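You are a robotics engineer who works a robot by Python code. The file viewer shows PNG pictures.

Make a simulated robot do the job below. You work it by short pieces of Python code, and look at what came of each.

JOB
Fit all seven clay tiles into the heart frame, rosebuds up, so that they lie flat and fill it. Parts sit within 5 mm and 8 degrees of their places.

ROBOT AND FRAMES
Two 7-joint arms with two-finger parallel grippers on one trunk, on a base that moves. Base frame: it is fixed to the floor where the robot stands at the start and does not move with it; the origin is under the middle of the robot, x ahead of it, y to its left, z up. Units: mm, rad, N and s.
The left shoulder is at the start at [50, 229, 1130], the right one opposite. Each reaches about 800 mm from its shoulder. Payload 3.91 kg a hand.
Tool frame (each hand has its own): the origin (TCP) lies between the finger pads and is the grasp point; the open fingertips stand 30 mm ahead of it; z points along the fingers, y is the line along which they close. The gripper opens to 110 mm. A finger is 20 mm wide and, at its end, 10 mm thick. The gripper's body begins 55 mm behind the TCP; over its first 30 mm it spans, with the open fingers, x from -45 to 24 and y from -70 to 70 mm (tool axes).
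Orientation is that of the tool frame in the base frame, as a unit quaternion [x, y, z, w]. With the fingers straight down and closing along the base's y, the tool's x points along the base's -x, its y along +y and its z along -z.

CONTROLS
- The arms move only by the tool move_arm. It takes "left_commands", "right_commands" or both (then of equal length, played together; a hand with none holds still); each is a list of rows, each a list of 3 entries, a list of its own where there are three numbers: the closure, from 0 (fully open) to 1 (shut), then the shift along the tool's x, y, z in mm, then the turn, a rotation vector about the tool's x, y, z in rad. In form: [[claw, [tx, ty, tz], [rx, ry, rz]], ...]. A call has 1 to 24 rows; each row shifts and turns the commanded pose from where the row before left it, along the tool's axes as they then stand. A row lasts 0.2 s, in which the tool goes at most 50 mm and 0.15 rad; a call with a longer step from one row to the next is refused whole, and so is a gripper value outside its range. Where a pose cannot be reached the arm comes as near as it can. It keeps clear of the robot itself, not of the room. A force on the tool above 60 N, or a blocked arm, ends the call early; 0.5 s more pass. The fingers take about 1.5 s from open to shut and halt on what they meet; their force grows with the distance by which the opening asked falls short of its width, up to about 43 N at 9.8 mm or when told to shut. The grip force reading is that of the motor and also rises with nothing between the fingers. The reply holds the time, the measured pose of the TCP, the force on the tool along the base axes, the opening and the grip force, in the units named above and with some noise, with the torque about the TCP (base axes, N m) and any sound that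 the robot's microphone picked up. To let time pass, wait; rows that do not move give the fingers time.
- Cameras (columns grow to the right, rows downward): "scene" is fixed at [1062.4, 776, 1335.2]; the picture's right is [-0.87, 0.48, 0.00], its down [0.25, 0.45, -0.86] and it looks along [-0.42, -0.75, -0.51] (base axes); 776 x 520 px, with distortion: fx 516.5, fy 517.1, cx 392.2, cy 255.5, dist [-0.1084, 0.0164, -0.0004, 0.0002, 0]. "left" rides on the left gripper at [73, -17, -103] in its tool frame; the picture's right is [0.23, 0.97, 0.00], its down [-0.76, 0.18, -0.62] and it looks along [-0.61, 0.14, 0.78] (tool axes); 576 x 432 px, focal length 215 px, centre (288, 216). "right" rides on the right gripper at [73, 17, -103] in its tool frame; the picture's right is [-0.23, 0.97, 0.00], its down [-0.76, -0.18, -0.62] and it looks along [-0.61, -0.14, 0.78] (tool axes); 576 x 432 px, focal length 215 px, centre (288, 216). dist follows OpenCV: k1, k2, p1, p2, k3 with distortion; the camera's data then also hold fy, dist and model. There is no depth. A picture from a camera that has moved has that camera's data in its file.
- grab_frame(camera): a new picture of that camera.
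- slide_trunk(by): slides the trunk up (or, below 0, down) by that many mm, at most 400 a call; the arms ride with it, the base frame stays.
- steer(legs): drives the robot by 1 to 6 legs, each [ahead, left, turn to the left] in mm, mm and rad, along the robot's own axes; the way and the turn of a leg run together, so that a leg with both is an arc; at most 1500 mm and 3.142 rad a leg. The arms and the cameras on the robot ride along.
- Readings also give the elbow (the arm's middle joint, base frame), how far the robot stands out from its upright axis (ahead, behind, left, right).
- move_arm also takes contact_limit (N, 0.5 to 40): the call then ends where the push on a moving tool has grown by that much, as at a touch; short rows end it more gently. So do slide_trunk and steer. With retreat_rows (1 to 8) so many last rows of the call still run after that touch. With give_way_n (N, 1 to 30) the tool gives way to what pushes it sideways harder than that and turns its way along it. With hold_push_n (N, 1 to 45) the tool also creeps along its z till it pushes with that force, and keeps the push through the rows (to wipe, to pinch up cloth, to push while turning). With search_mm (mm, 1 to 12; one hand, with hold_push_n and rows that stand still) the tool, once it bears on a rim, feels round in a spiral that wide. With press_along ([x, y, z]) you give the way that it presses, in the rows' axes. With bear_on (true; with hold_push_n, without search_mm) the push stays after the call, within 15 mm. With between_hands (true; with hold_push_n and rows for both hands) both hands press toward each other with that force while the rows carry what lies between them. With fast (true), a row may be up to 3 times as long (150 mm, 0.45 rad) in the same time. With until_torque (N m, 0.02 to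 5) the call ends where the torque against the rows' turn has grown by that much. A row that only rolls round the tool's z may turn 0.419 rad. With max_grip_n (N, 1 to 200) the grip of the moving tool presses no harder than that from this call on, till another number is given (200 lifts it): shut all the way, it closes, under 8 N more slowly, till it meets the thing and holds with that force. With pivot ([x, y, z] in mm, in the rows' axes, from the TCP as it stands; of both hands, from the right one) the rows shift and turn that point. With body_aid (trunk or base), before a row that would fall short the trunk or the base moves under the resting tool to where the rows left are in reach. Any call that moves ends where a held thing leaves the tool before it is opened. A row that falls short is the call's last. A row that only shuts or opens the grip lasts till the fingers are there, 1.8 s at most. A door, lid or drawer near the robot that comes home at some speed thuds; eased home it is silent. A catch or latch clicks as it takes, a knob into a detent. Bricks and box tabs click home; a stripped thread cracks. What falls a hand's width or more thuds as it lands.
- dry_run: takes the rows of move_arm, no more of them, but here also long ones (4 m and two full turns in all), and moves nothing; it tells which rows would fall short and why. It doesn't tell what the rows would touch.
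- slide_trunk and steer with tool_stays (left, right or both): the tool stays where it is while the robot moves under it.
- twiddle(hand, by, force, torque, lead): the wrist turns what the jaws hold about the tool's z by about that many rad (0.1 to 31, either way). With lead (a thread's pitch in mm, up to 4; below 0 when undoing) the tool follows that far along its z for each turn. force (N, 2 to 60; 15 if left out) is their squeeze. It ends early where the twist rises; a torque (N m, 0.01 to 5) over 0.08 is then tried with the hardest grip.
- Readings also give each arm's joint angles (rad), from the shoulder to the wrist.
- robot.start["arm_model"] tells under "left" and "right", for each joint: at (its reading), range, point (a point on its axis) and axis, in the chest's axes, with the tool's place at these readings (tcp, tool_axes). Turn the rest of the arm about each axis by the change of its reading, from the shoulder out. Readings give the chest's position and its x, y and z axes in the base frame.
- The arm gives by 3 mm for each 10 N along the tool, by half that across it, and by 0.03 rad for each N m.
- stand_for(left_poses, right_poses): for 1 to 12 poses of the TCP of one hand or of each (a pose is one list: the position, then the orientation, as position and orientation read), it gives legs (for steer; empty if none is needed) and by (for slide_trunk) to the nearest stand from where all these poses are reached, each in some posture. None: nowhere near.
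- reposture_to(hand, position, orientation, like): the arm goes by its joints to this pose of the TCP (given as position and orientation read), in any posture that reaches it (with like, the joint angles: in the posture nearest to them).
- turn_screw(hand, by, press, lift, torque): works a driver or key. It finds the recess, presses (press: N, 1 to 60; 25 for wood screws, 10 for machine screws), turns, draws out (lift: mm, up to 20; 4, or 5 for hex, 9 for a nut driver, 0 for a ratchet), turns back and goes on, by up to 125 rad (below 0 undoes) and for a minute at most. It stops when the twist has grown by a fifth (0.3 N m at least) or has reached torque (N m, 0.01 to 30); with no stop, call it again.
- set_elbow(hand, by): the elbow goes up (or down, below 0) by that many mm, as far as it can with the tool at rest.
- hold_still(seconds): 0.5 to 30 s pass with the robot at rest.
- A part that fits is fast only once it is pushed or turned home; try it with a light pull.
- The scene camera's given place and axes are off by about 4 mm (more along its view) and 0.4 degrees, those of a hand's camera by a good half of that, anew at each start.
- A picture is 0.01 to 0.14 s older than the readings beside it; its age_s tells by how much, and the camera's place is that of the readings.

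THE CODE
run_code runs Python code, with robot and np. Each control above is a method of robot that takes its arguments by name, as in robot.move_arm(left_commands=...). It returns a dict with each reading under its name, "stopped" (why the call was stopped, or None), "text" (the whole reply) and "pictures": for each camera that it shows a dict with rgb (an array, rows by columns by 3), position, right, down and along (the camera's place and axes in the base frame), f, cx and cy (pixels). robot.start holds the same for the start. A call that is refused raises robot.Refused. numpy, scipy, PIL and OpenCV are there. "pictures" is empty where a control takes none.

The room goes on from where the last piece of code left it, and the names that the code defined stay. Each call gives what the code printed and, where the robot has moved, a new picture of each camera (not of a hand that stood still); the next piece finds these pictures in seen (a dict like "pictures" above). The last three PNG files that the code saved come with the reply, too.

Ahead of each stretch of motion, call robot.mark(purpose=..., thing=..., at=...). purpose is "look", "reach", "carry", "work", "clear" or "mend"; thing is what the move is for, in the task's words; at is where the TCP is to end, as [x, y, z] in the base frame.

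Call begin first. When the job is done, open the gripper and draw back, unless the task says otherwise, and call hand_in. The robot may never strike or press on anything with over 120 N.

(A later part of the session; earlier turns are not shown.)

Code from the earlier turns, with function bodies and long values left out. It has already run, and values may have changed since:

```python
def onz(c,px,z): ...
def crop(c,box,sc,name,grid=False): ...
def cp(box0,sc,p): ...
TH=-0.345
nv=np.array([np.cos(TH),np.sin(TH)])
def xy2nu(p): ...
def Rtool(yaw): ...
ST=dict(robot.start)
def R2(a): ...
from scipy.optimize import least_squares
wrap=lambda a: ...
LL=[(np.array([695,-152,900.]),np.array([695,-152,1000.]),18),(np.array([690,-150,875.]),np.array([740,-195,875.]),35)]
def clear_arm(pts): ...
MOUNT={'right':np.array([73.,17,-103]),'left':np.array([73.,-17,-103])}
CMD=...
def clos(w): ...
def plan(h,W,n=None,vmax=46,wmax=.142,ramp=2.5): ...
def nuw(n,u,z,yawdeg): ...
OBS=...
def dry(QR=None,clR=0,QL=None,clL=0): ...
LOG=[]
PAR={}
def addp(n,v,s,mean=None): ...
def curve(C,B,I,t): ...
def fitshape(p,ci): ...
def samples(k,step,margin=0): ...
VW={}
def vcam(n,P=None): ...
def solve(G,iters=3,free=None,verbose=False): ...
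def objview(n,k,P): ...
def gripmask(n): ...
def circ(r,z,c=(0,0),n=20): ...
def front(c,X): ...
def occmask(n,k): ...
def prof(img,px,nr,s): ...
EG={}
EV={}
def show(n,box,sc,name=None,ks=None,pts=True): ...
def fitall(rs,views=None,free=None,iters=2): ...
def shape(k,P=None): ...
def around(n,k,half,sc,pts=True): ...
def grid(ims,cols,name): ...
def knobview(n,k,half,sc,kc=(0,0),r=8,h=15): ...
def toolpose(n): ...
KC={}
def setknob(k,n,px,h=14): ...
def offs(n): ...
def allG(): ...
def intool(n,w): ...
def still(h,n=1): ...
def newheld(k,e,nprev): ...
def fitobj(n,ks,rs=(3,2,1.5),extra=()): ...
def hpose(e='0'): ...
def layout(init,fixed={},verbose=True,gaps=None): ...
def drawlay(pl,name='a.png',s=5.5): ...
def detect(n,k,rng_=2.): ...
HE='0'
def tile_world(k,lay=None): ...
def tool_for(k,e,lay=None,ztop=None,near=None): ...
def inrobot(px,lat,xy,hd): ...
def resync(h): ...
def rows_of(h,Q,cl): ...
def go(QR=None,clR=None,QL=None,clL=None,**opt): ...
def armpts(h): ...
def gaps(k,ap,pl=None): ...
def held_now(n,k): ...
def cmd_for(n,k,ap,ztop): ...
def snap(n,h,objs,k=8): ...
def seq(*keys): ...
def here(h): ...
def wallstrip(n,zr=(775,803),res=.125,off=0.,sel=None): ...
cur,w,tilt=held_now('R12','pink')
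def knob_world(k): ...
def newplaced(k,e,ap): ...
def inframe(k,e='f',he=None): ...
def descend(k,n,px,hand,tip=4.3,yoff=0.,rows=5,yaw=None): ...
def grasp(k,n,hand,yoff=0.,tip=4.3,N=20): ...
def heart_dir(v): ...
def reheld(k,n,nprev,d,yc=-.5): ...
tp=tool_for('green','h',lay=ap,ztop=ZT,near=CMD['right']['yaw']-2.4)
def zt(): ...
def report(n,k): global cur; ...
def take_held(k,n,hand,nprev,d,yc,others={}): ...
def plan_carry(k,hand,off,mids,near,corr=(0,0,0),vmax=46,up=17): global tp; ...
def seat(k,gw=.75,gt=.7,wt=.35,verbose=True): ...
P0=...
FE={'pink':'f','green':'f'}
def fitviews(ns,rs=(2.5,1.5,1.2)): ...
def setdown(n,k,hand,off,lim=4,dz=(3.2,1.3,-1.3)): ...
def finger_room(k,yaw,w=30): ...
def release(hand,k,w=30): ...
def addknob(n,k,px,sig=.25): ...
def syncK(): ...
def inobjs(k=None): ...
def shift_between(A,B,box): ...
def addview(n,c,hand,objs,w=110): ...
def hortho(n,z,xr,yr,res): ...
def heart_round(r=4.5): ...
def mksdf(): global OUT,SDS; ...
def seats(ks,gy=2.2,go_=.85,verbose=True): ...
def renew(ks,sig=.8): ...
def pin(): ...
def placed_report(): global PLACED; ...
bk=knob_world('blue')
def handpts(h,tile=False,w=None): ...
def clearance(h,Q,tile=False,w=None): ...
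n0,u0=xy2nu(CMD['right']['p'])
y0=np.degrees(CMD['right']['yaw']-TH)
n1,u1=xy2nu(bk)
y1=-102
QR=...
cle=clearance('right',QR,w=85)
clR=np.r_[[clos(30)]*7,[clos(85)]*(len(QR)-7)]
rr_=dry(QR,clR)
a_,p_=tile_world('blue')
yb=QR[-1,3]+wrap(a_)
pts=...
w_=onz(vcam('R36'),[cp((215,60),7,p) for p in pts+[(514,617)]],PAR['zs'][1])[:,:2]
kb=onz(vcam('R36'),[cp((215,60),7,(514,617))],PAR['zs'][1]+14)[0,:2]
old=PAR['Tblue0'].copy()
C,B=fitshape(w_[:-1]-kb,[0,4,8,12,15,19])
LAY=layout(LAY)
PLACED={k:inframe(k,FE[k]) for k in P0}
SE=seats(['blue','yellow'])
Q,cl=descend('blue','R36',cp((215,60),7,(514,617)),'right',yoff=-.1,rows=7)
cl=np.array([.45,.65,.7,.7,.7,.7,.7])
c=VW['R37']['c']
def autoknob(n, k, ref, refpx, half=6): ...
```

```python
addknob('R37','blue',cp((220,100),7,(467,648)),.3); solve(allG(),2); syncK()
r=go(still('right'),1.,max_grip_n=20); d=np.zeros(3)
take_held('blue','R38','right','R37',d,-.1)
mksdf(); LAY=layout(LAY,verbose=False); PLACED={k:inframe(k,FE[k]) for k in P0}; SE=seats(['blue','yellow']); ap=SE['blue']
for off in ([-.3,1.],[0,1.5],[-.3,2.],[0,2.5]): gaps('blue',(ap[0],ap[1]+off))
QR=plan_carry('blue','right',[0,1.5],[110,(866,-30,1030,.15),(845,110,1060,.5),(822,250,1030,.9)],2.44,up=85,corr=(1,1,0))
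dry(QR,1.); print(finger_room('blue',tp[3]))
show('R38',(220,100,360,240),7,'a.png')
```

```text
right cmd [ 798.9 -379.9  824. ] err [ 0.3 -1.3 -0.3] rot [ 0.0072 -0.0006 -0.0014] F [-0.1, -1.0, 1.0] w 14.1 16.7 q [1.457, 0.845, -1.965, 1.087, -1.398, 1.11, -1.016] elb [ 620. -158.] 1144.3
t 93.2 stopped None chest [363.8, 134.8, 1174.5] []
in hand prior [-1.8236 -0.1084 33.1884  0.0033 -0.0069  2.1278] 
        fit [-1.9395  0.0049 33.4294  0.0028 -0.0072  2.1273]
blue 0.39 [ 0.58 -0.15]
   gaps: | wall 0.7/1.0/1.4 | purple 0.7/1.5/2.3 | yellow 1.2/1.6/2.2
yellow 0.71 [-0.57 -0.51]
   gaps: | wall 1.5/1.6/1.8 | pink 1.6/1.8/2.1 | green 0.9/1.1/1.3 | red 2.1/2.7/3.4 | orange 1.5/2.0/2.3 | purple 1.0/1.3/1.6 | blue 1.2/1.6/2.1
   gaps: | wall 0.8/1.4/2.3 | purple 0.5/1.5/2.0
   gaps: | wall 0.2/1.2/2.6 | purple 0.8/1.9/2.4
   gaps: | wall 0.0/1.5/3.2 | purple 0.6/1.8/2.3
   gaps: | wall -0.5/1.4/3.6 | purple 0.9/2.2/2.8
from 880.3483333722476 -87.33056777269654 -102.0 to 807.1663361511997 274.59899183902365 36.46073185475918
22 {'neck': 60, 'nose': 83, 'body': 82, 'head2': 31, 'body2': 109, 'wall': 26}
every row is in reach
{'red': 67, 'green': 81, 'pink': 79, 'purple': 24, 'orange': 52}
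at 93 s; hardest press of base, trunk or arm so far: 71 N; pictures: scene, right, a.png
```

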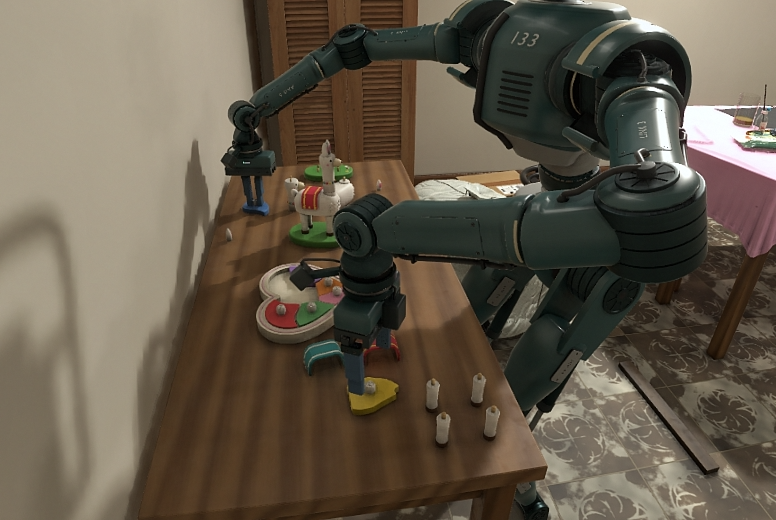

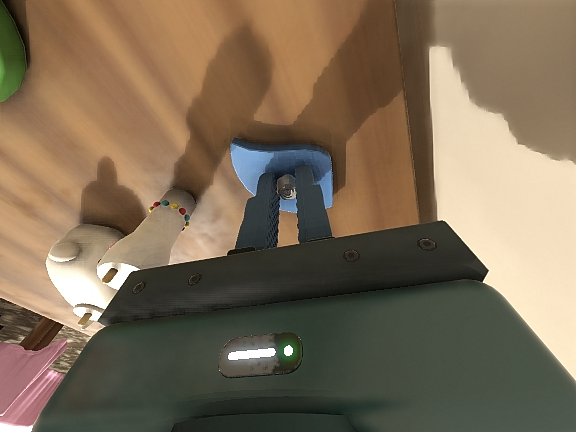

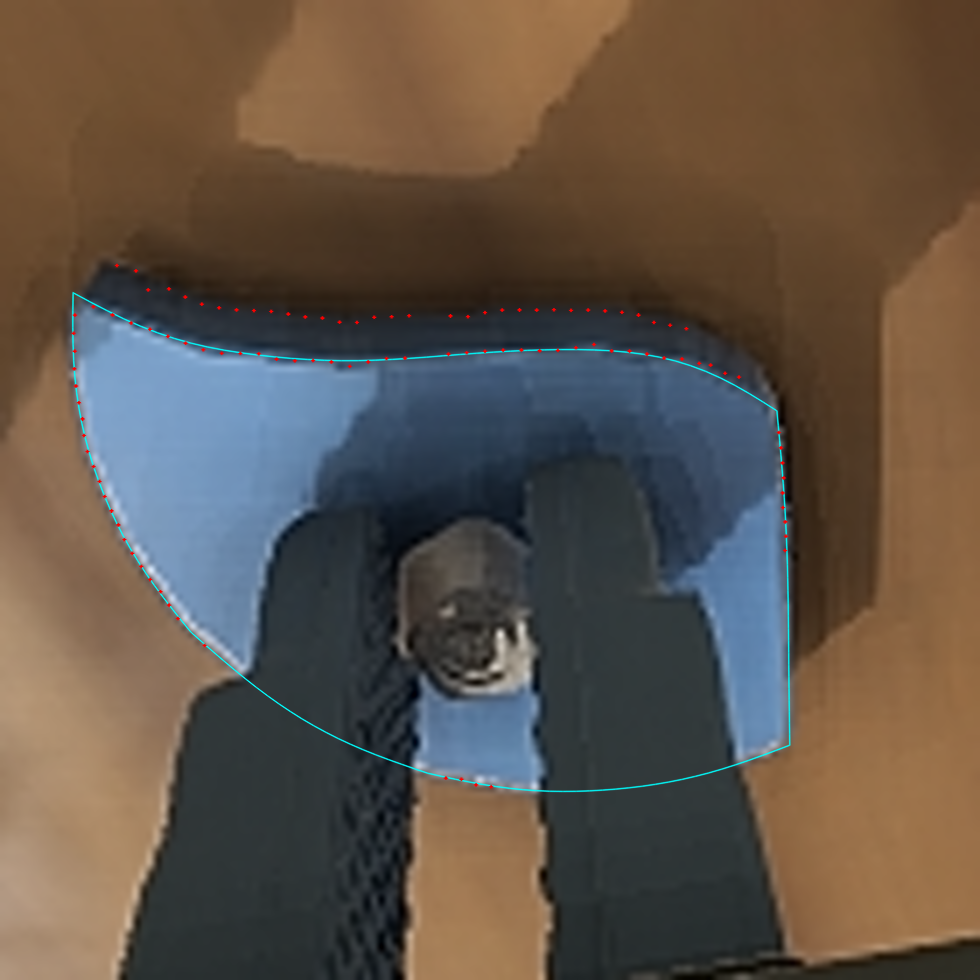

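```python
def entry(k,ap,want=2.2,reg=.6):
    S=curve(*shape(k),*samples(k,2.,1.5))[0]
    def f(x):
        W=S@R2(x[0]/30).T+x[1:]; d=np.min([-SDS['heart'](W)]+[SDS[j]((W-PLACED[j][1])@R2(PLACED[j][0])) for j in PLACED],0)
        return np.r_[np.minimum(d-want,0),np.minimum(d-1.2,0)*3,reg*(x-[ap[0]*30,*ap[1]])]
    x=least_squares(f,[ap[0]*30,*ap[1]],diff_step=1e-3).x; e=(x[0]/30,x[1:])
    print('entry',np.degrees(e[0]-ap[0]).round(2),(e[1]-ap[1]).round(2)); gaps(k,e); return e
en=entry('blue',ap); seatb=ap; ap=en
QR=plan_carry('blue','right',[0,0],[110,(866,-30,1030,.15),(845,110,1060,.5),(822,250,1030,.9)],2.44,up=85,corr=(1,1,0)); ap=seatb
assert len(QR)<=24 and 'every row' in dry(QR,1.)['text']
robot.mark(purpose='carry',thing='blue clay tile',at=[float(v) for v in tp[:3]])
r=go(QR,1.); print(ST['trunk travel left (down, up)'],'arm clearance',clear_arm(armpts('right')))
snap('R39','right',inobjs('blue')); sg=fitviews(['R39'],(3,2,1.5,1.2))
placed_report(); report('R39','blue')
show('R39',(200,0,480,230),4,'a.png')
```

```text
entry 1.33 [-0.48  1.27]
   gaps: | wall 1.1/1.5/2.1 | purple 0.8/1.5/2.1
from 880.3483333722476 -87.33056777269654 -102.0 to 806.7160990545533 274.3314132246316 37.78824228099356
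22 {'neck': 60, 'nose': 83, 'body': 82, 'head2': 31, 'body2': 109, 'wall': 26}
every row is in reach
right cmd [852.  -14.7 919.1] err [ 0.  -0.3 -0.8] rot [ 0.0043 -0.0013  0.0006] F [0.5, 0.0, -0.4] w 14.1 16.8 q [1.59, 0.26, -1.82, 1.356, -1.496, 1.333, -2.59] elb [684.   6.] 1175.8
t 98.0 stopped None chest [364.6, 131.9, 1177.1] []
[-395.0, 108.0] arm clearance 80.6572752336519
pink -0.32 [-1.11 -0.01]   gaps: | wall -0.0/0.8/1.2 | green 0.1/0.2/0.3 | orange -0.3/0.2/1.0
green 0.4 [-1.66 -0.82]   gaps: | wall 0.9/1.1/1.5 | pink 0.1/0.2/0.4 | red 3.2/3.4/3.6
red 0.97 [0.78 0.66]   gaps: | wall 0.4/0.7/1.2 | green 3.3/3.5/3.7
orange -1.85 [-1.82  1.02]   gaps: | wall -0.0/0.9/2.0 | pink -0.4/0.1/1.0 | purple 3.8/4.7/5.5
purple 0.72 [ 0.34 -1.22]   gaps: | wall -0.3/-0.0/0.1 | orange 3.5/4.4/5.1
now 1.36 [-1.1  -0.85] over floor 84.36 tilt [ 0.0087 -0.0009 -0.    ] inhand [-1.9041 -0.0034 33.427   0.0045 -0.0038  2.1264] V [-0.5342  0.5793 -1.097  -0.0002 -0.0003 -0.0007]
   gaps: | wall -0.2/1.7/3.3 | purple 0.1/0.6/1.5
at 98 s; hardest press of base, trunk or arm so far: 71 N; pictures: scene, right, a.png
```

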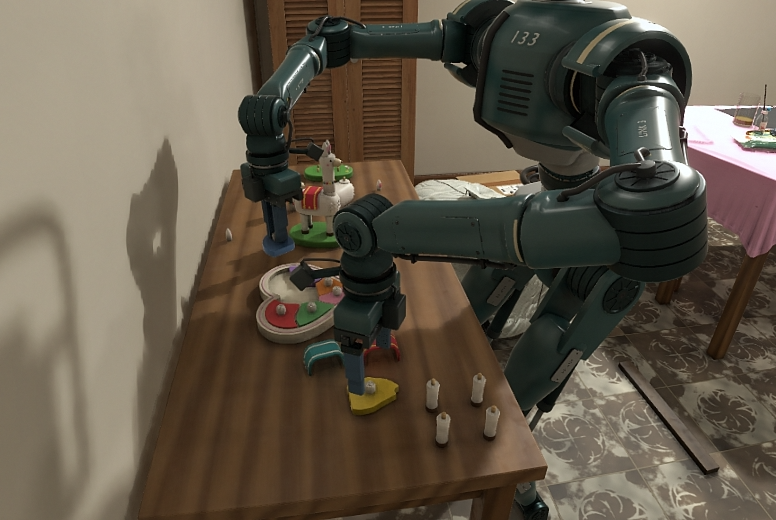

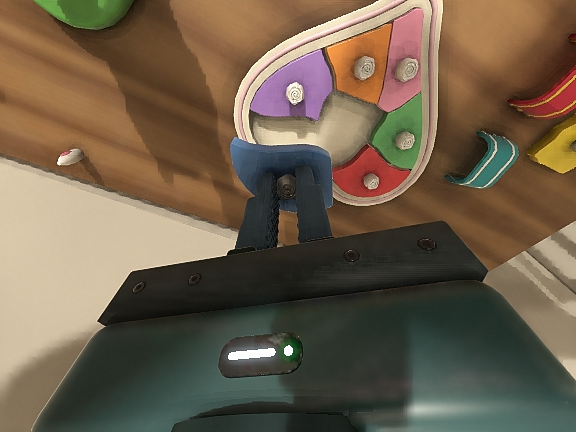

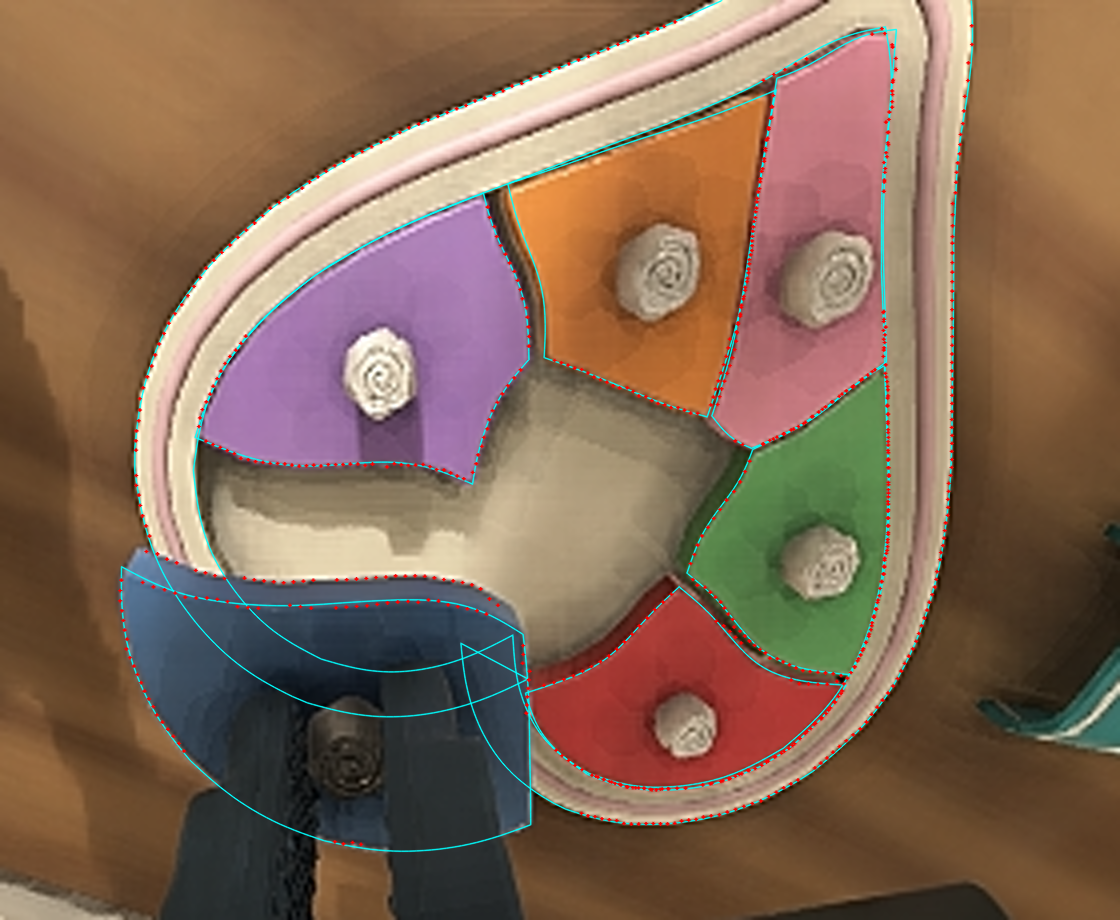

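```python
SE=seats(['blue','yellow']); ap=SE['blue']; en=entry('blue',ap)
report('R39','blue')
q=cmd_for('R39','blue',en,zt()+15); print(q, here('right'))
Q=plan('right',[q],vmax=32); print(Q, clearance('right',Q,True))
print(dry(QR=Q,clR=1.))
show('R39',(0,0,576,432),2,'a.png')
```

```text
blue -0.02 [ 0.68 -0.24]
   gaps: | wall 0.8/1.0/1.3 | purple 0.8/1.8/2.7 | yellow 1.2/1.7/2.4
yellow 0.65 [-0.5  -0.56]
   gaps: | wall 1.4/1.6/1.8 | pink 1.7/1.9/2.2 | green 1.0/1.2/1.4 | red 2.1/2.7/3.4 | orange 1.5/2.0/2.3 | purple 1.1/1.4/1.8 | blue 1.2/1.6/2.3
entry 1.57 [-0.68  1.37]
   gaps: | wall 1.2/1.7/2.2 | purple 0.9/1.7/2.2
now 1.77 [-1.2  -0.76] over floor 84.36 tilt [ 0.0087 -0.0009 -0.    ] inhand [-1.9041 -0.0034 33.427   0.0045 -0.0038  2.1264] V [-0.5342  0.5793 -1.097  -0.0002 -0.0003 -0.0007]
   gaps: | wall -0.2/1.7/3.3 | purple 0.1/0.6/1.5
[853.1772 -12.8289 849.7571   0.3109] [851.9587 -14.6621 919.1139   0.3145]
[[852.1618 -14.3566 907.5545   0.3139]
 [852.6187 -13.6692 881.5457   0.3126]
 [853.0249 -13.0581 858.4267   0.3114]
 [853.1772 -12.8289 849.7571   0.3109]] {'neck': 102, 'nose': 114, 'body': 107, 'head2': 269, 'body2': 258, 'wall': 106}
every row is in reach
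{'stopped': None, 'text': 'every row is in reach', 'every row is in reach': '', 'pictures': {}}
at 98 s; hardest press of base, trunk or arm so far: 71 N; pictures: scene, a.png
```

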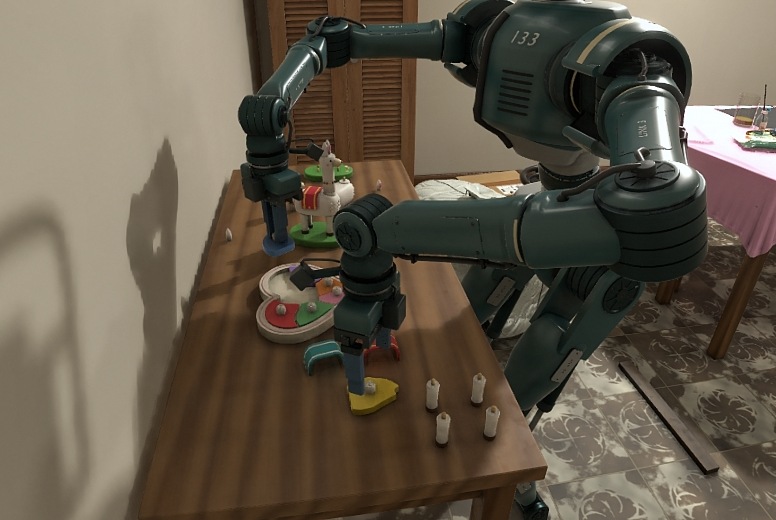

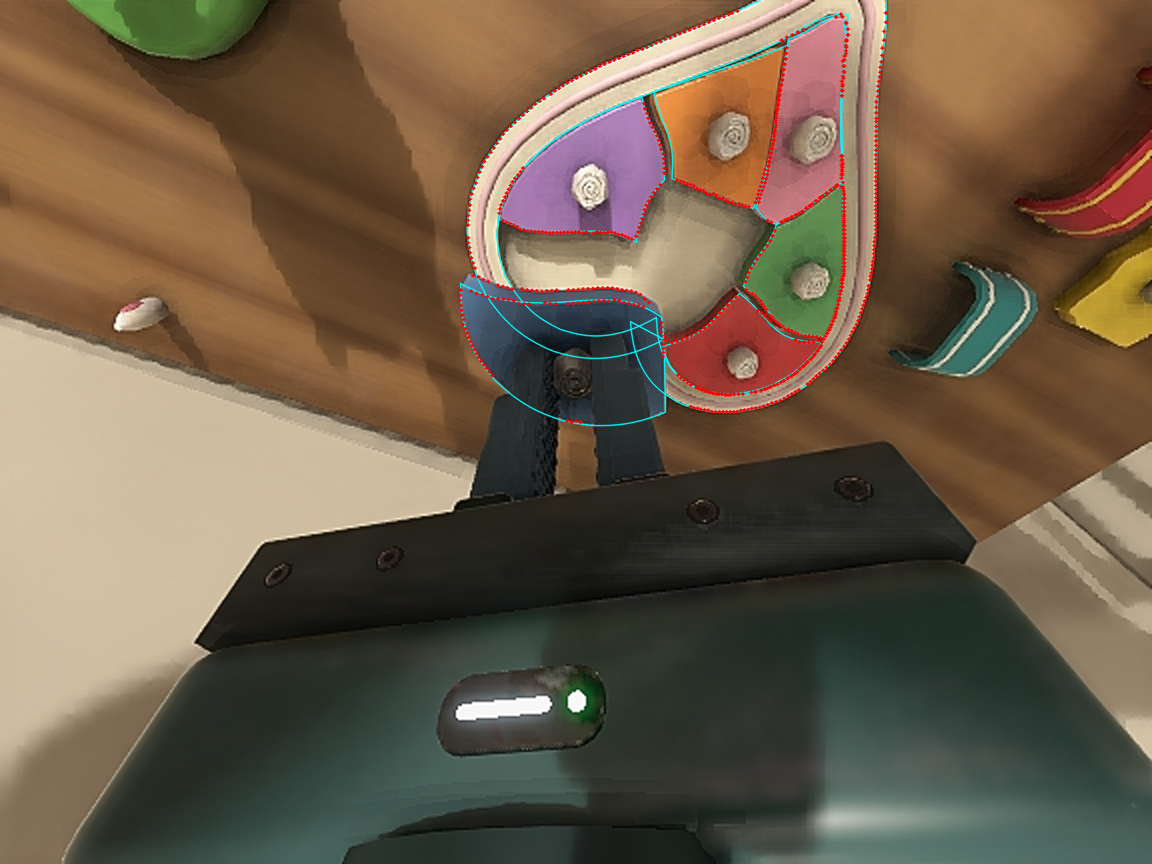

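```python
robot.mark(purpose='carry',thing='blue clay tile',at=[float(v) for v in cmd_for('R39','blue',ap,zt())[:3]])
r=go(QR=Q,clR=1.)
print('arm clr',clear_arm(armpts('right')))
print(VW['R39']['objs'])
snap('R40','right',dict(VW['R39']['objs'])); fitviews(['R40'],(3.5,2.5,1.5,1.2)); report('R40','blue')
show('R40',(190,20,470,250),4,'a.png')
```

```text
right cmd [853.2 -12.8 849.8] err [ 0.9 -0.9  0.6] rot [0.002  0.0003 0.0023] F [-0.5, 0.4, 0.3] w 14.1 16.5 q [1.468, 0.216, -1.871, 1.265, -1.571, 1.232, -2.608] elb [685.  20.] 1137.7
t 99.2 stopped None chest [364.5, 132.0, 1177.1] []
arm clr 33.548978746623774
{'blue': 'h', 'heart': '0', 'pink': 'f2', 'green': 'f2', 'red': 'f', 'orange': 'f', 'purple': 'f'}
now 1.52 [-0.6  1.5] over floor 15.17 tilt [ 0.0071  0.0004 -0.    ] inhand [-1.8066  0.0008 33.4485  0.0047 -0.0032  2.123 ] V [-0.936  -0.3424 -1.3377 -0.0015 -0.0005  0.0009]
   gaps: | wall 1.2/1.6/2.2 | purple 1.0/1.7/2.2
at 99 s; hardest press of base, trunk or arm so far: 71 N; pictures: scene, right, a.png
```

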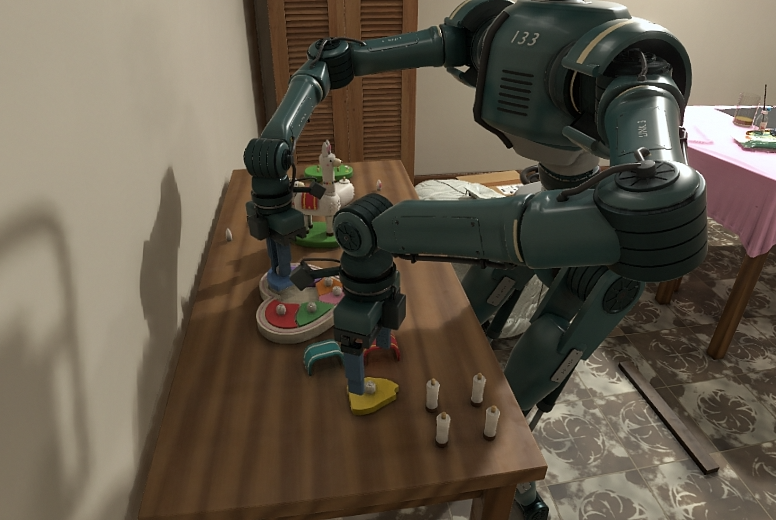

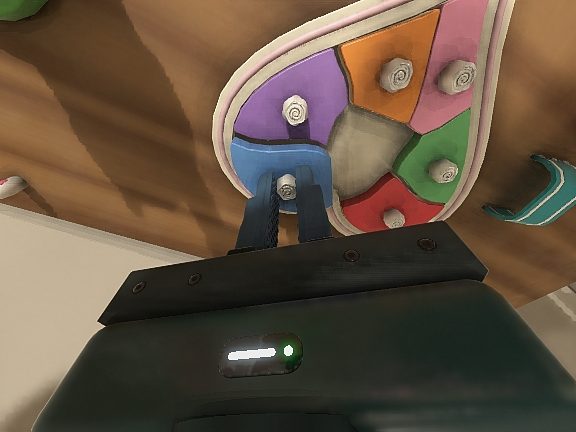

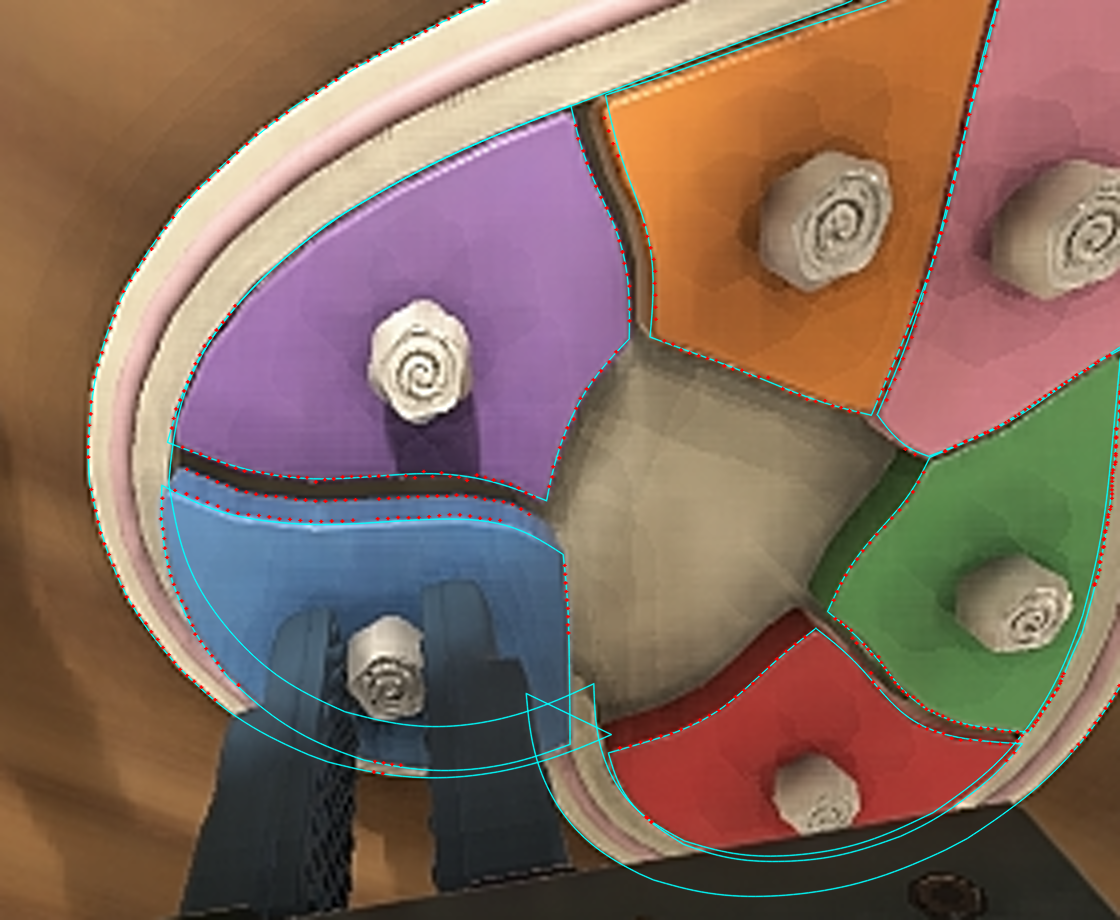

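```python
def setdown2(n,k,hand,en,ap,lim=4,dz=(3.2,1.3,-1.3)):
    z=zt()+np.array(dz); q0=cmd_for(n,k,en,zt()+12.5); qa=cmd_for(n,k,en,z[0]); qb=cmd_for(n,k,ap,z[1]); qc=cmd_for(n,k,ap,z[2])
    Q=seq(here(hand),(q0,1),(qa,3),(qb,2),(qc,3)); print(Q)
    r=go(**({'QR':Q,'clR':1.} if hand=='right' else {'QL':Q,'clL':1.}),contact_limit=lim); CMD[hand]['tilt']=np.zeros(3); return r
r=setdown2('R40','blue','right',en,ap)
print('arm clr',clear_arm(armpts('right')))
snap('R41','right',dict(VW['R39']['objs'])); fitviews(['R41'],(3.5,2.5,1.5,1.2)); report('R41','blue')
show('R41',(190,20,470,250),4,'a.png')
```

```text
[[853.0536 -12.9266 847.0892   0.3118]
 [853.0536 -12.9266 843.9892   0.3118]
 [853.0536 -12.9266 840.8892   0.3118]
 [853.0536 -12.9266 837.7892   0.3118]
 [853.13   -13.6642 836.8392   0.2981]
 [853.2065 -14.4018 835.8892   0.2845]
 [853.2065 -14.4018 835.0225   0.2845]
 [853.2065 -14.4018 834.1558   0.2845]
 [853.2065 -14.4018 833.2892   0.2845]]
right cmd [853.2 -14.4 833.3] err [-0.1  0.2  1.6] rot [0.002  0.0003 0.0067] F [-0.2, 0.2, 3.4] w 14.1 16.4 q [1.442, 0.208, -1.881, 1.241, -1.585, 1.211, -2.594] elb [684.  22.] 1135.2
t 101.3 stopped None chest [364.3, 132.1, 1177.1] []
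arm clr 23.81268841690708
now 0.22 [-0.35  0.38] over floor 0.47 tilt [ 0.0049  0.0013 -0.    ] inhand [-1.7863 -0.0199 33.4262  0.0044 -0.0031  2.1228] V [-0.7772 -0.1438  0.5252 -0.0011 -0.0002 -0.0001]
   gaps: | wall 1.1/1.3/1.5 | purple 0.6/1.5/2.3
at 101 s; hardest press of base, trunk or arm so far: 71 N; pictures: scene, right, a.png
```

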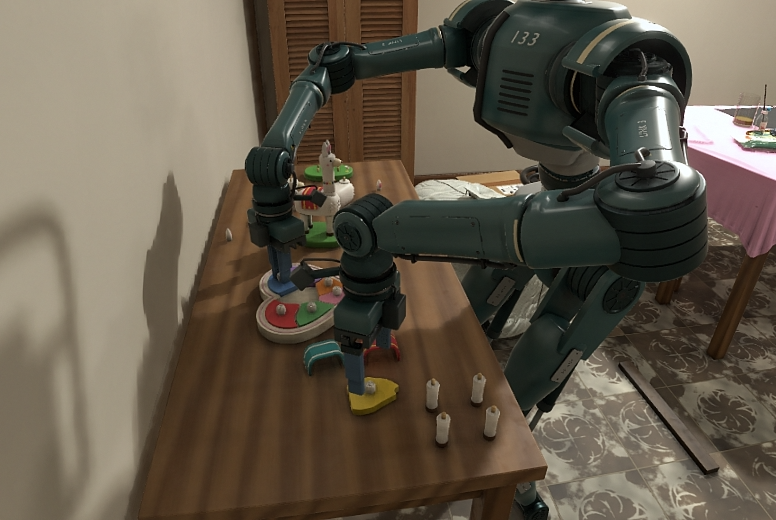

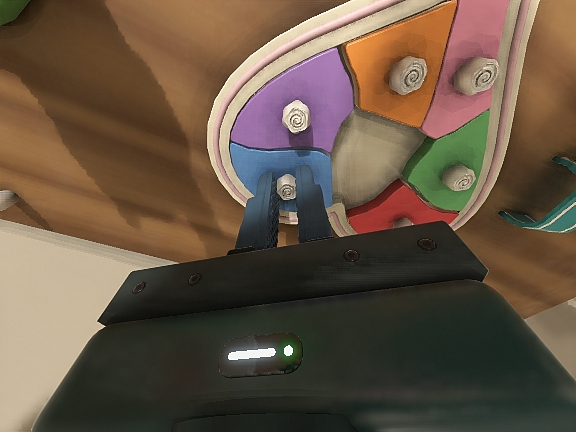

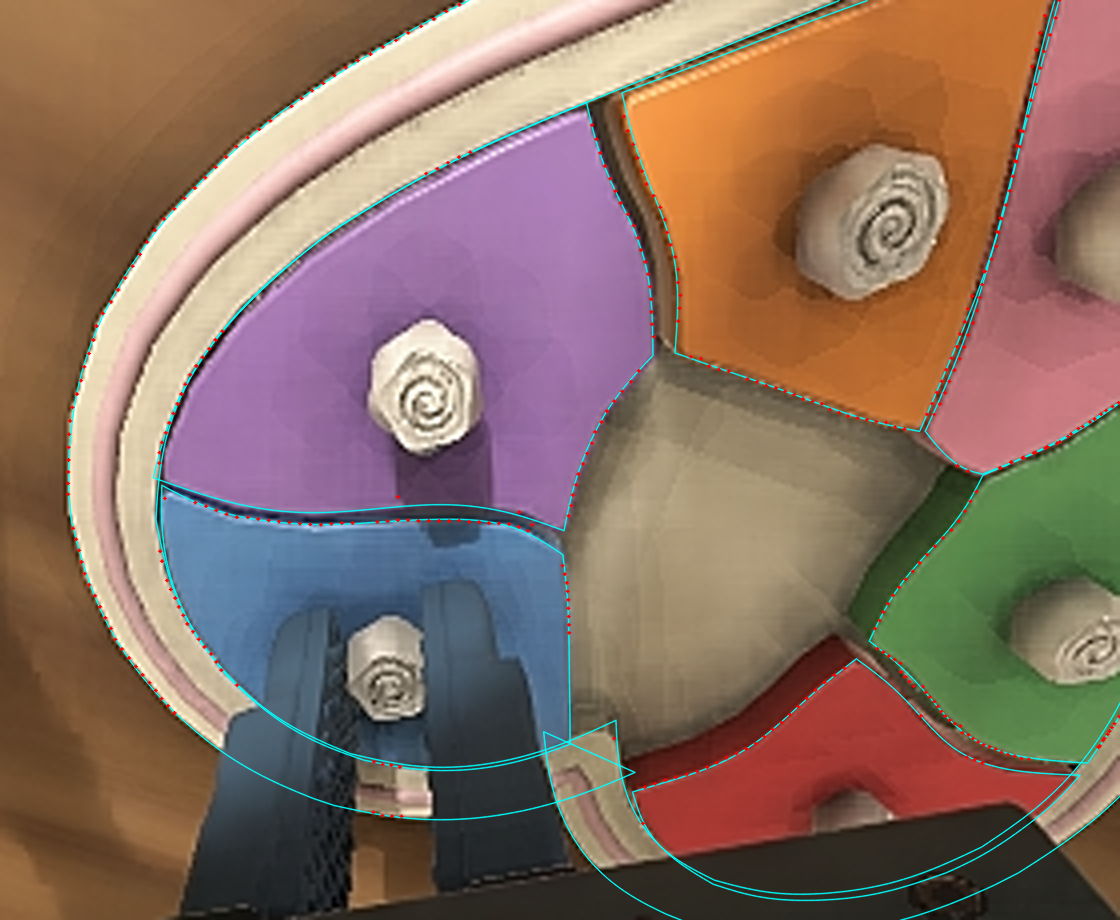

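```python
print(np.degrees(cur[0]-LAY['blue'][0]),cur[1]-LAY['blue'][1])
Pold=dict(PLACED); PLACED['blue']=cur
SEy=seats(['yellow']); entry('yellow',SEy['yellow'])
print(finger_room('blue',CMD['right']['yaw']))
print(xy2nu(CMD['right']['p']),np.degrees(CMD['right']['yaw']-TH), OBS, LL)
print(robot.start['right_position'],robot.start['left_position'])
for c,r_ in LOG[-14:]: print(r_['t'],xy2nu(c['right']['p']).round(),c['right']['p'][2].round(),np.degrees(c['right']['yaw']-TH).round(),'|',xy2nu(c['left']['p']).round(),c['left']['p'][2].round(),np.degrees(c['left']['yaw']-TH).round())
```

```text
0.20390457857302743 [0.3244 0.1362]
yellow 0.8 [-0.72 -0.46]
   gaps: | wall 1.6/1.8/2.0 | pink 1.4/1.6/1.9 | green 0.8/1.1/1.3 | red 2.1/2.6/3.4 | orange 1.2/1.8/2.2 | purple 1.2/1.5/1.8 | blue 0.9/1.3/2.0
entry -0.02 [-0.04 -0.03]
   gaps: | wall 1.7/1.8/2.0 | pink 1.4/1.6/1.9 | green 0.8/1.1/1.3 | red 2.1/2.7/3.5 | orange 1.2/1.8/2.1 | purple 1.2/1.5/1.7 | blue 0.9/1.3/2.0
{'red': 67, 'green': 81, 'pink': 79, 'purple': 24, 'orange': 53}
[807.8023 274.9985] 36.06528533354865 {'neck': (array([ 695., -152.,  880.]), array([ 695., -152.,  995.]), 22), 'nose': (array([ 672., -136.,  965.]), array([ 690., -150.,  965.]), 12), 'body': (array([ 690., -150.,  875.]), array([ 740., -195.,  875.]), 35), 'head2': (array([ 718., -334.,  780.]), array([ 718., -334.,  846.]), 19), 'body2': (array([ 582., -332.,  812.]), array([ 635., -290.,  812.]), 36)} [(array([ 695., -152.,  900.]), array([ 695., -152., 1000.]), 18), (array([ 690., -150.,  875.]), array([ 740., -195.,  875.]), 35)]
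[365.6, -200.6, 1122.1] [393.3, 135.9, 1126.3]
72.7 [ 863. -260.] 868.0 -42.0 | [725. 308.] 837.0 88.0
75.3 [ 862. -259.] 826.0 -42.0 | [681. 567.] 868.0 150.0
76.9 [ 862. -259.] 826.0 -42.0 | [681. 567.] 868.0 150.0
81.4 [766. 261.] 930.0 -158.0 | [681. 567.] 868.0 150.0
82.7 [764. 262.] 850.0 -158.0 | [681. 567.] 868.0 150.0
85.2 [765. 261.] 835.0 -158.0 | [681. 567.] 868.0 150.0
85.9 [763. 262.] 835.0 -158.0 | [681. 567.] 868.0 150.0
86.5 [763. 262.] 835.0 -158.0 | [681. 567.] 868.0 150.0
89.9 [879. -88.] 895.0 -102.0 | [681. 567.] 868.0 150.0
91.6 [880. -87.] 824.0 -102.0 | [681. 567.] 868.0 150.0
93.2 [880. -87.] 824.0 -102.0 | [681. 567.] 868.0 150.0
98.0 [807. 274.] 919.0 38.0 | [681. 567.] 868.0 150.0
99.2 [807. 276.] 850.0 38.0 | [681. 567.] 868.0 150.0
101.3 [808. 275.] 833.0 36.0 | [681. 567.] 868.0 150.0
at 101 s; hardest press of base, trunk or arm so far: 71 N; pictures: none, as the robot has not moved
```

```python
P0['blue']=cur; FE['blue']='f'; newplaced('blue','f',cur); PLACED['blue']=cur
r=release('right','blue')
snap('R42','right',{'heart':HE,**FE}); fitviews(['R42'],(2.5,1.5,1.2)); placed_report()
show('R42',(190,20,470,250),4,'a.png')
y=36.
W=[nuw(808,275,880,y),nuw(815,235,960,y-4),nuw(830,70,1020,y-16)]
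Q=plan('right',W); print(len(Q),clearance('right',Q)); dry(QR=Q,clR=clos(30))
```

```text
right cmd [853.2 -14.4 833.3] err [-0.2  0.2  0.9] rot [0.002  0.0003 0.0005] F [0.6, 0.1, 0.3] w 30.1 0.0 q [1.44, 0.206, -1.881, 1.239, -1.587, 1.21, -2.585] elb [683.  24.] 1128.7
t 101.9 stopped None chest [364.5, 132.0, 1177.0] []
pink -0.3 [-1.08 -0.02]   gaps: | wall -0.0/0.8/1.3 | green 0.0/0.2/0.3 | orange -0.2/0.3/0.8
green 0.23 [-1.67 -0.88]   gaps: | wall 0.9/1.0/1.5 | pink 0.1/0.2/0.3 | red 3.2/3.4/3.6
red 0.92 [0.72 0.65]   gaps: | wall 0.5/0.8/1.2 | green 3.3/3.4/3.7
orange -1.07 [-1.82  0.97]   gaps: | wall 0.3/0.9/1.6 | pink -0.3/0.3/0.8 | purple 3.8/4.4/4.8
purple 0.91 [ 0.27 -1.23]   gaps: | wall -0.4/-0.2/-0.0 | orange 3.5/4.1/4.6 | blue 0.6/1.9/2.3
blue 0.12 [0.25 0.01]   gaps: | wall 0.7/1.2/1.7 | purple 0.4/1.4/2.4
9 {'neck': 56, 'nose': 89, 'body': 79, 'head2': 169, 'body2': 208, 'wall': 91}
every row is in reach
at 102 s; hardest press of base, trunk or arm so far: 71 N; pictures: scene, right, a.png
```

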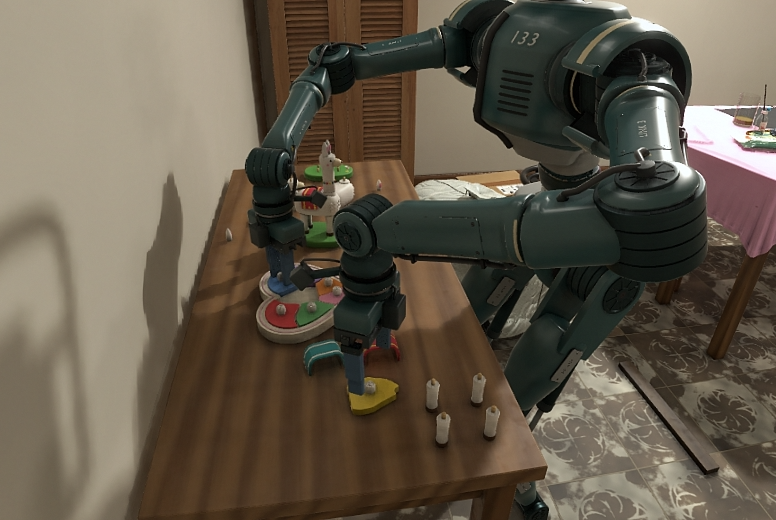

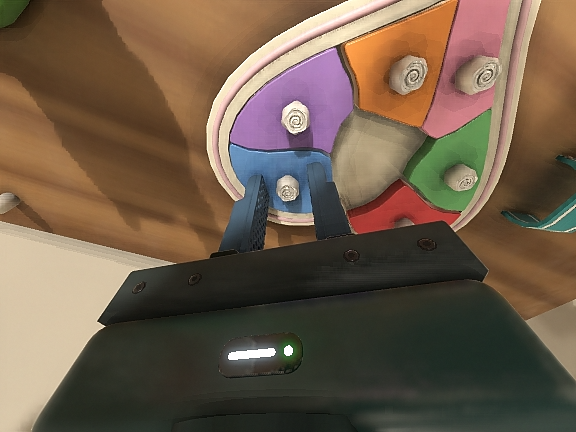

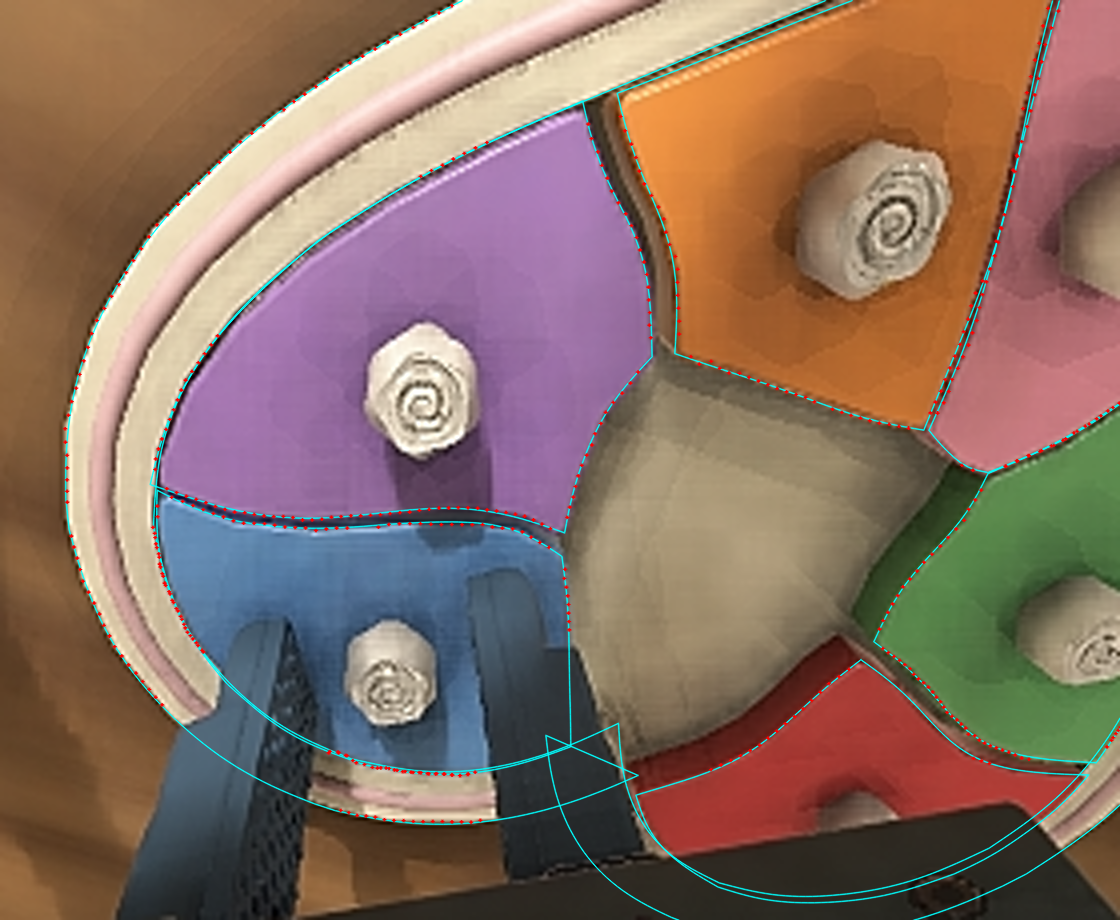

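```python
W=[nuw(808,275,885,36),nuw(818,235,985,34),nuw(835,80,1040,28)]
Q=plan('right',W); print(len(Q),clearance('right',Q)); d_=dry(QR=Q,clR=clos(30))
assert 'every row' in d_['text']
robot.mark(purpose='clear',thing='blue clay tile',at=[float(v) for v in Q[-1][:3]])
r=go(QR=Q,clR=clos(30)); print('arm clr',clear_arm(armpts('right')))
px=cp((215,70),7,(514,617))
QL,cl=descend('yellow','L30',px,'left',yoff=.2); print(QL,cl)
robot.mark(purpose='reach',thing='yellow clay tile',at=[float(v) for v in QL[-1][:3]])
r=go(QL=QL,clL=cl,max_grip_n=200)
print(VW['L30']['objs'])
snap('L31','left',dict(VW['L30']['objs'])); fitviews(['L31'],(4,2.5,1.5,1.2))
show('L31',(215,90,375,250),7,'a.png')
```

```text
9 {'neck': 70, 'nose': 100, 'body': 100, 'head2': 192, 'body2': 231, 'wall': 83}
every row is in reach
right cmd [ 812.9 -207.1 1040. ] err [-0.6 -0.9 -0.2] rot [ 0.0041 -0.0017  0.0045] F [-0.1, 0.2, -0.3] w 30.1 0.1 q [1.82, 0.771, -1.758, 1.548, -1.389, 1.56, -2.747] elb [ 632. -142.] 1229.8
t 104.2 stopped None chest [363.9, 132.3, 1175.2] []
arm clr 183.86179768979264
knob [833.0076 303.0243 803.434 ] offs [-0.241   0.7134 -1.8081] {'neck': 388, 'nose': 389, 'body': 374, 'head2': 565, 'body2': 527, 'wall': 188}
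[[832.2955 302.8638 863.3535   2.273 ]
 [832.8228 302.6617 852.8912   2.273 ]
 [833.2744 302.4886 838.3472   2.273 ]
 [833.3918 302.4436 829.0347   2.273 ]
 [833.4013 302.44   825.5421   2.273 ]] [0.4473 0.6673 0.7    0.7    0.7   ]
left cmd [833.4 302.4 825.5] err [-1.5  0.7 -0.9] rot [-0.0028  0.0035  0.0039] F [0.0, 0.4, -0.2] w 32.9 0.0 q [1.309, 0.974, -1.759, 1.817, -1.819, 1.22, 0.253] elb [468. 752.] 1124.1
t 105.6 stopped None chest [363.9, 132.3, 1175.2] []
{'yellow': '0', 'heart': '0', 'pink': 'f', 'green': 'f', 'red': 'f', 'orange': 'f'}
at 106 s; hardest press of base, trunk or arm so far: 71 N; pictures: scene, right, left, a.png
```

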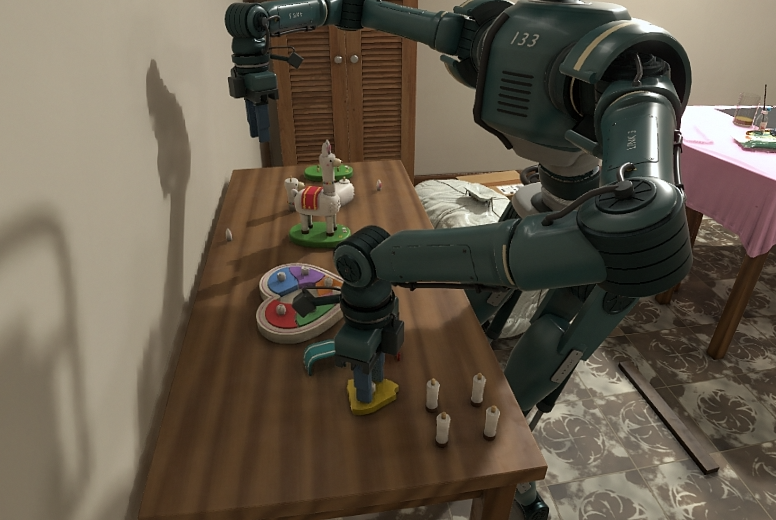

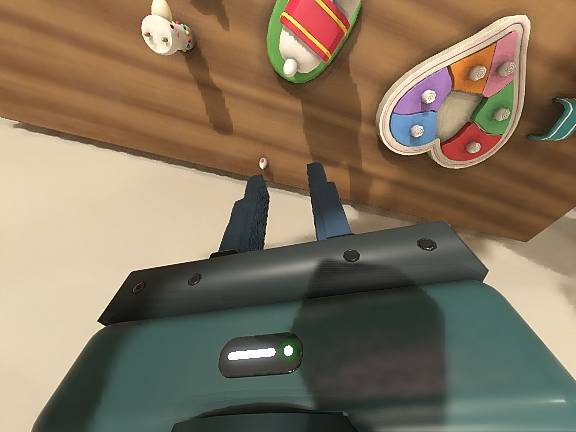

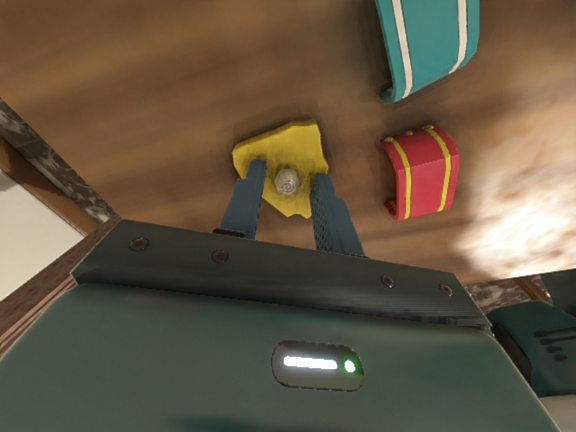

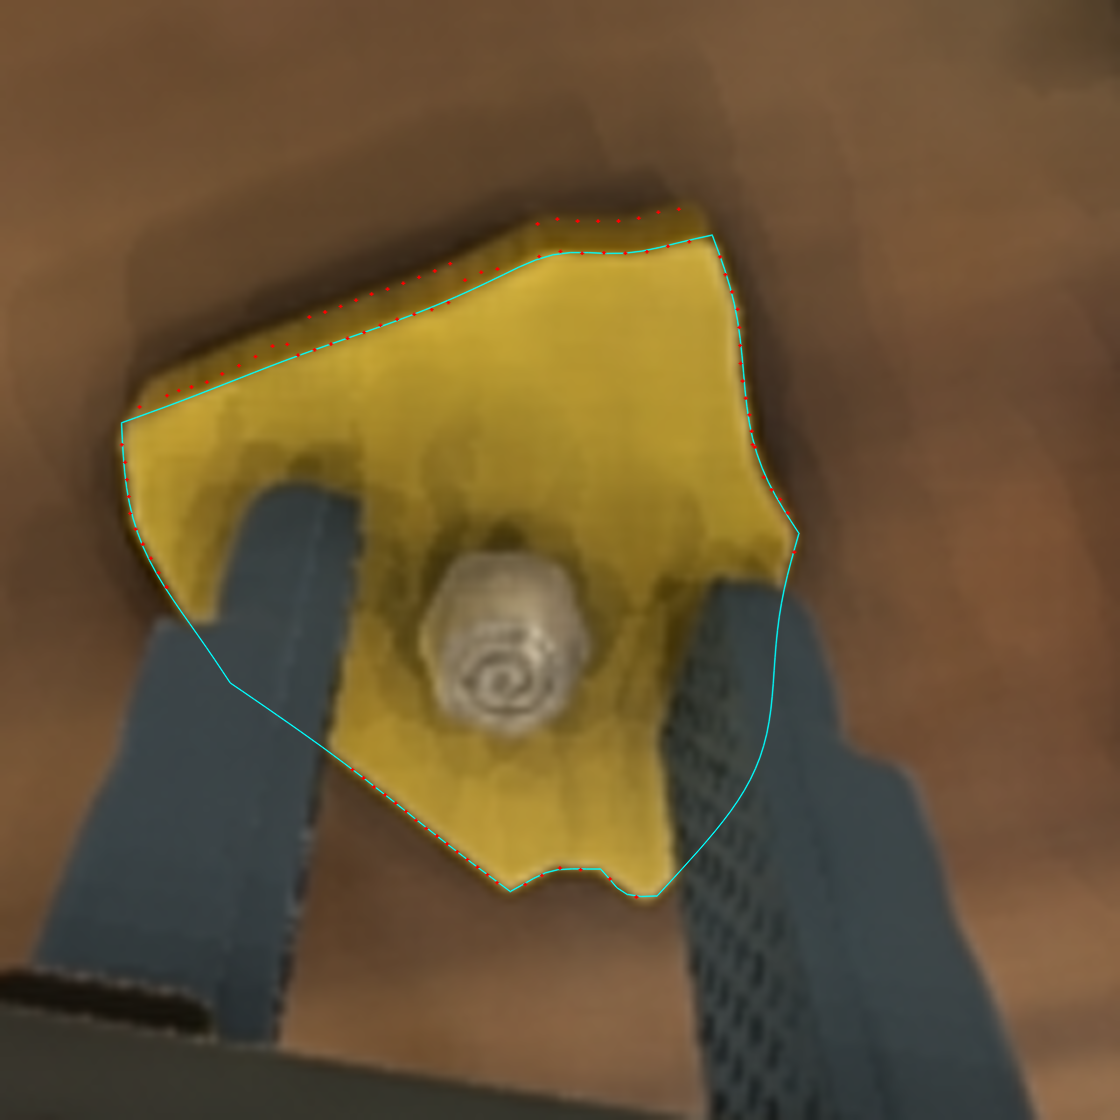

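```python
addknob('L31','yellow',cp((215,90),7,(507,680)),.3); solve(allG(),2); syncK()
print(intool('L31',knob_world('yellow')), PAR['Kyellow'], PAR['VL31'])
dd=intool('L31',knob_world('yellow'))-[0,.3,34.3]
assert np.abs(dd).max()<3.5
d=grasp('yellow','L31','left',yoff=.3)
take_held('yellow','L32','left','L31',d,.3)
print(PAR['Tyellowh'])
show('L32',(215,90,375,250),7,'a.png')
```

```text
[-0.075  -1.1397 35.0563] [1.1136 0.4468] [-1.6193 -0.5522 -0.5754 -0.0003  0.0006  0.0004]
correct by [ 0.     -1.4397  0.7563]
left cmd [834.5 303.4 824.8] err [-1.1  0.2 -1.2] rot [-0.0038  0.0062  0.0066] F [-0.3, -0.2, -0.9] w 13.9 21.4 q [1.307, 0.974, -1.758, 1.81, -1.817, 1.22, 0.246] elb [470. 748.] 1117.8
t 107.2 stopped None chest [363.9, 132.3, 1175.2] []
in hand prior [-0.4587  1.4368 34.3074 -0.006   0.0017 -2.2778] 
        fit [-0.4576  1.4877 34.3575 -0.0055  0.0011 -2.2779]
[-0.4576  1.4877 34.3575 -0.0055  0.0011 -2.2779]
at 107 s; hardest press of base, trunk or arm so far: 71 N; pictures: scene, left, a.png
```

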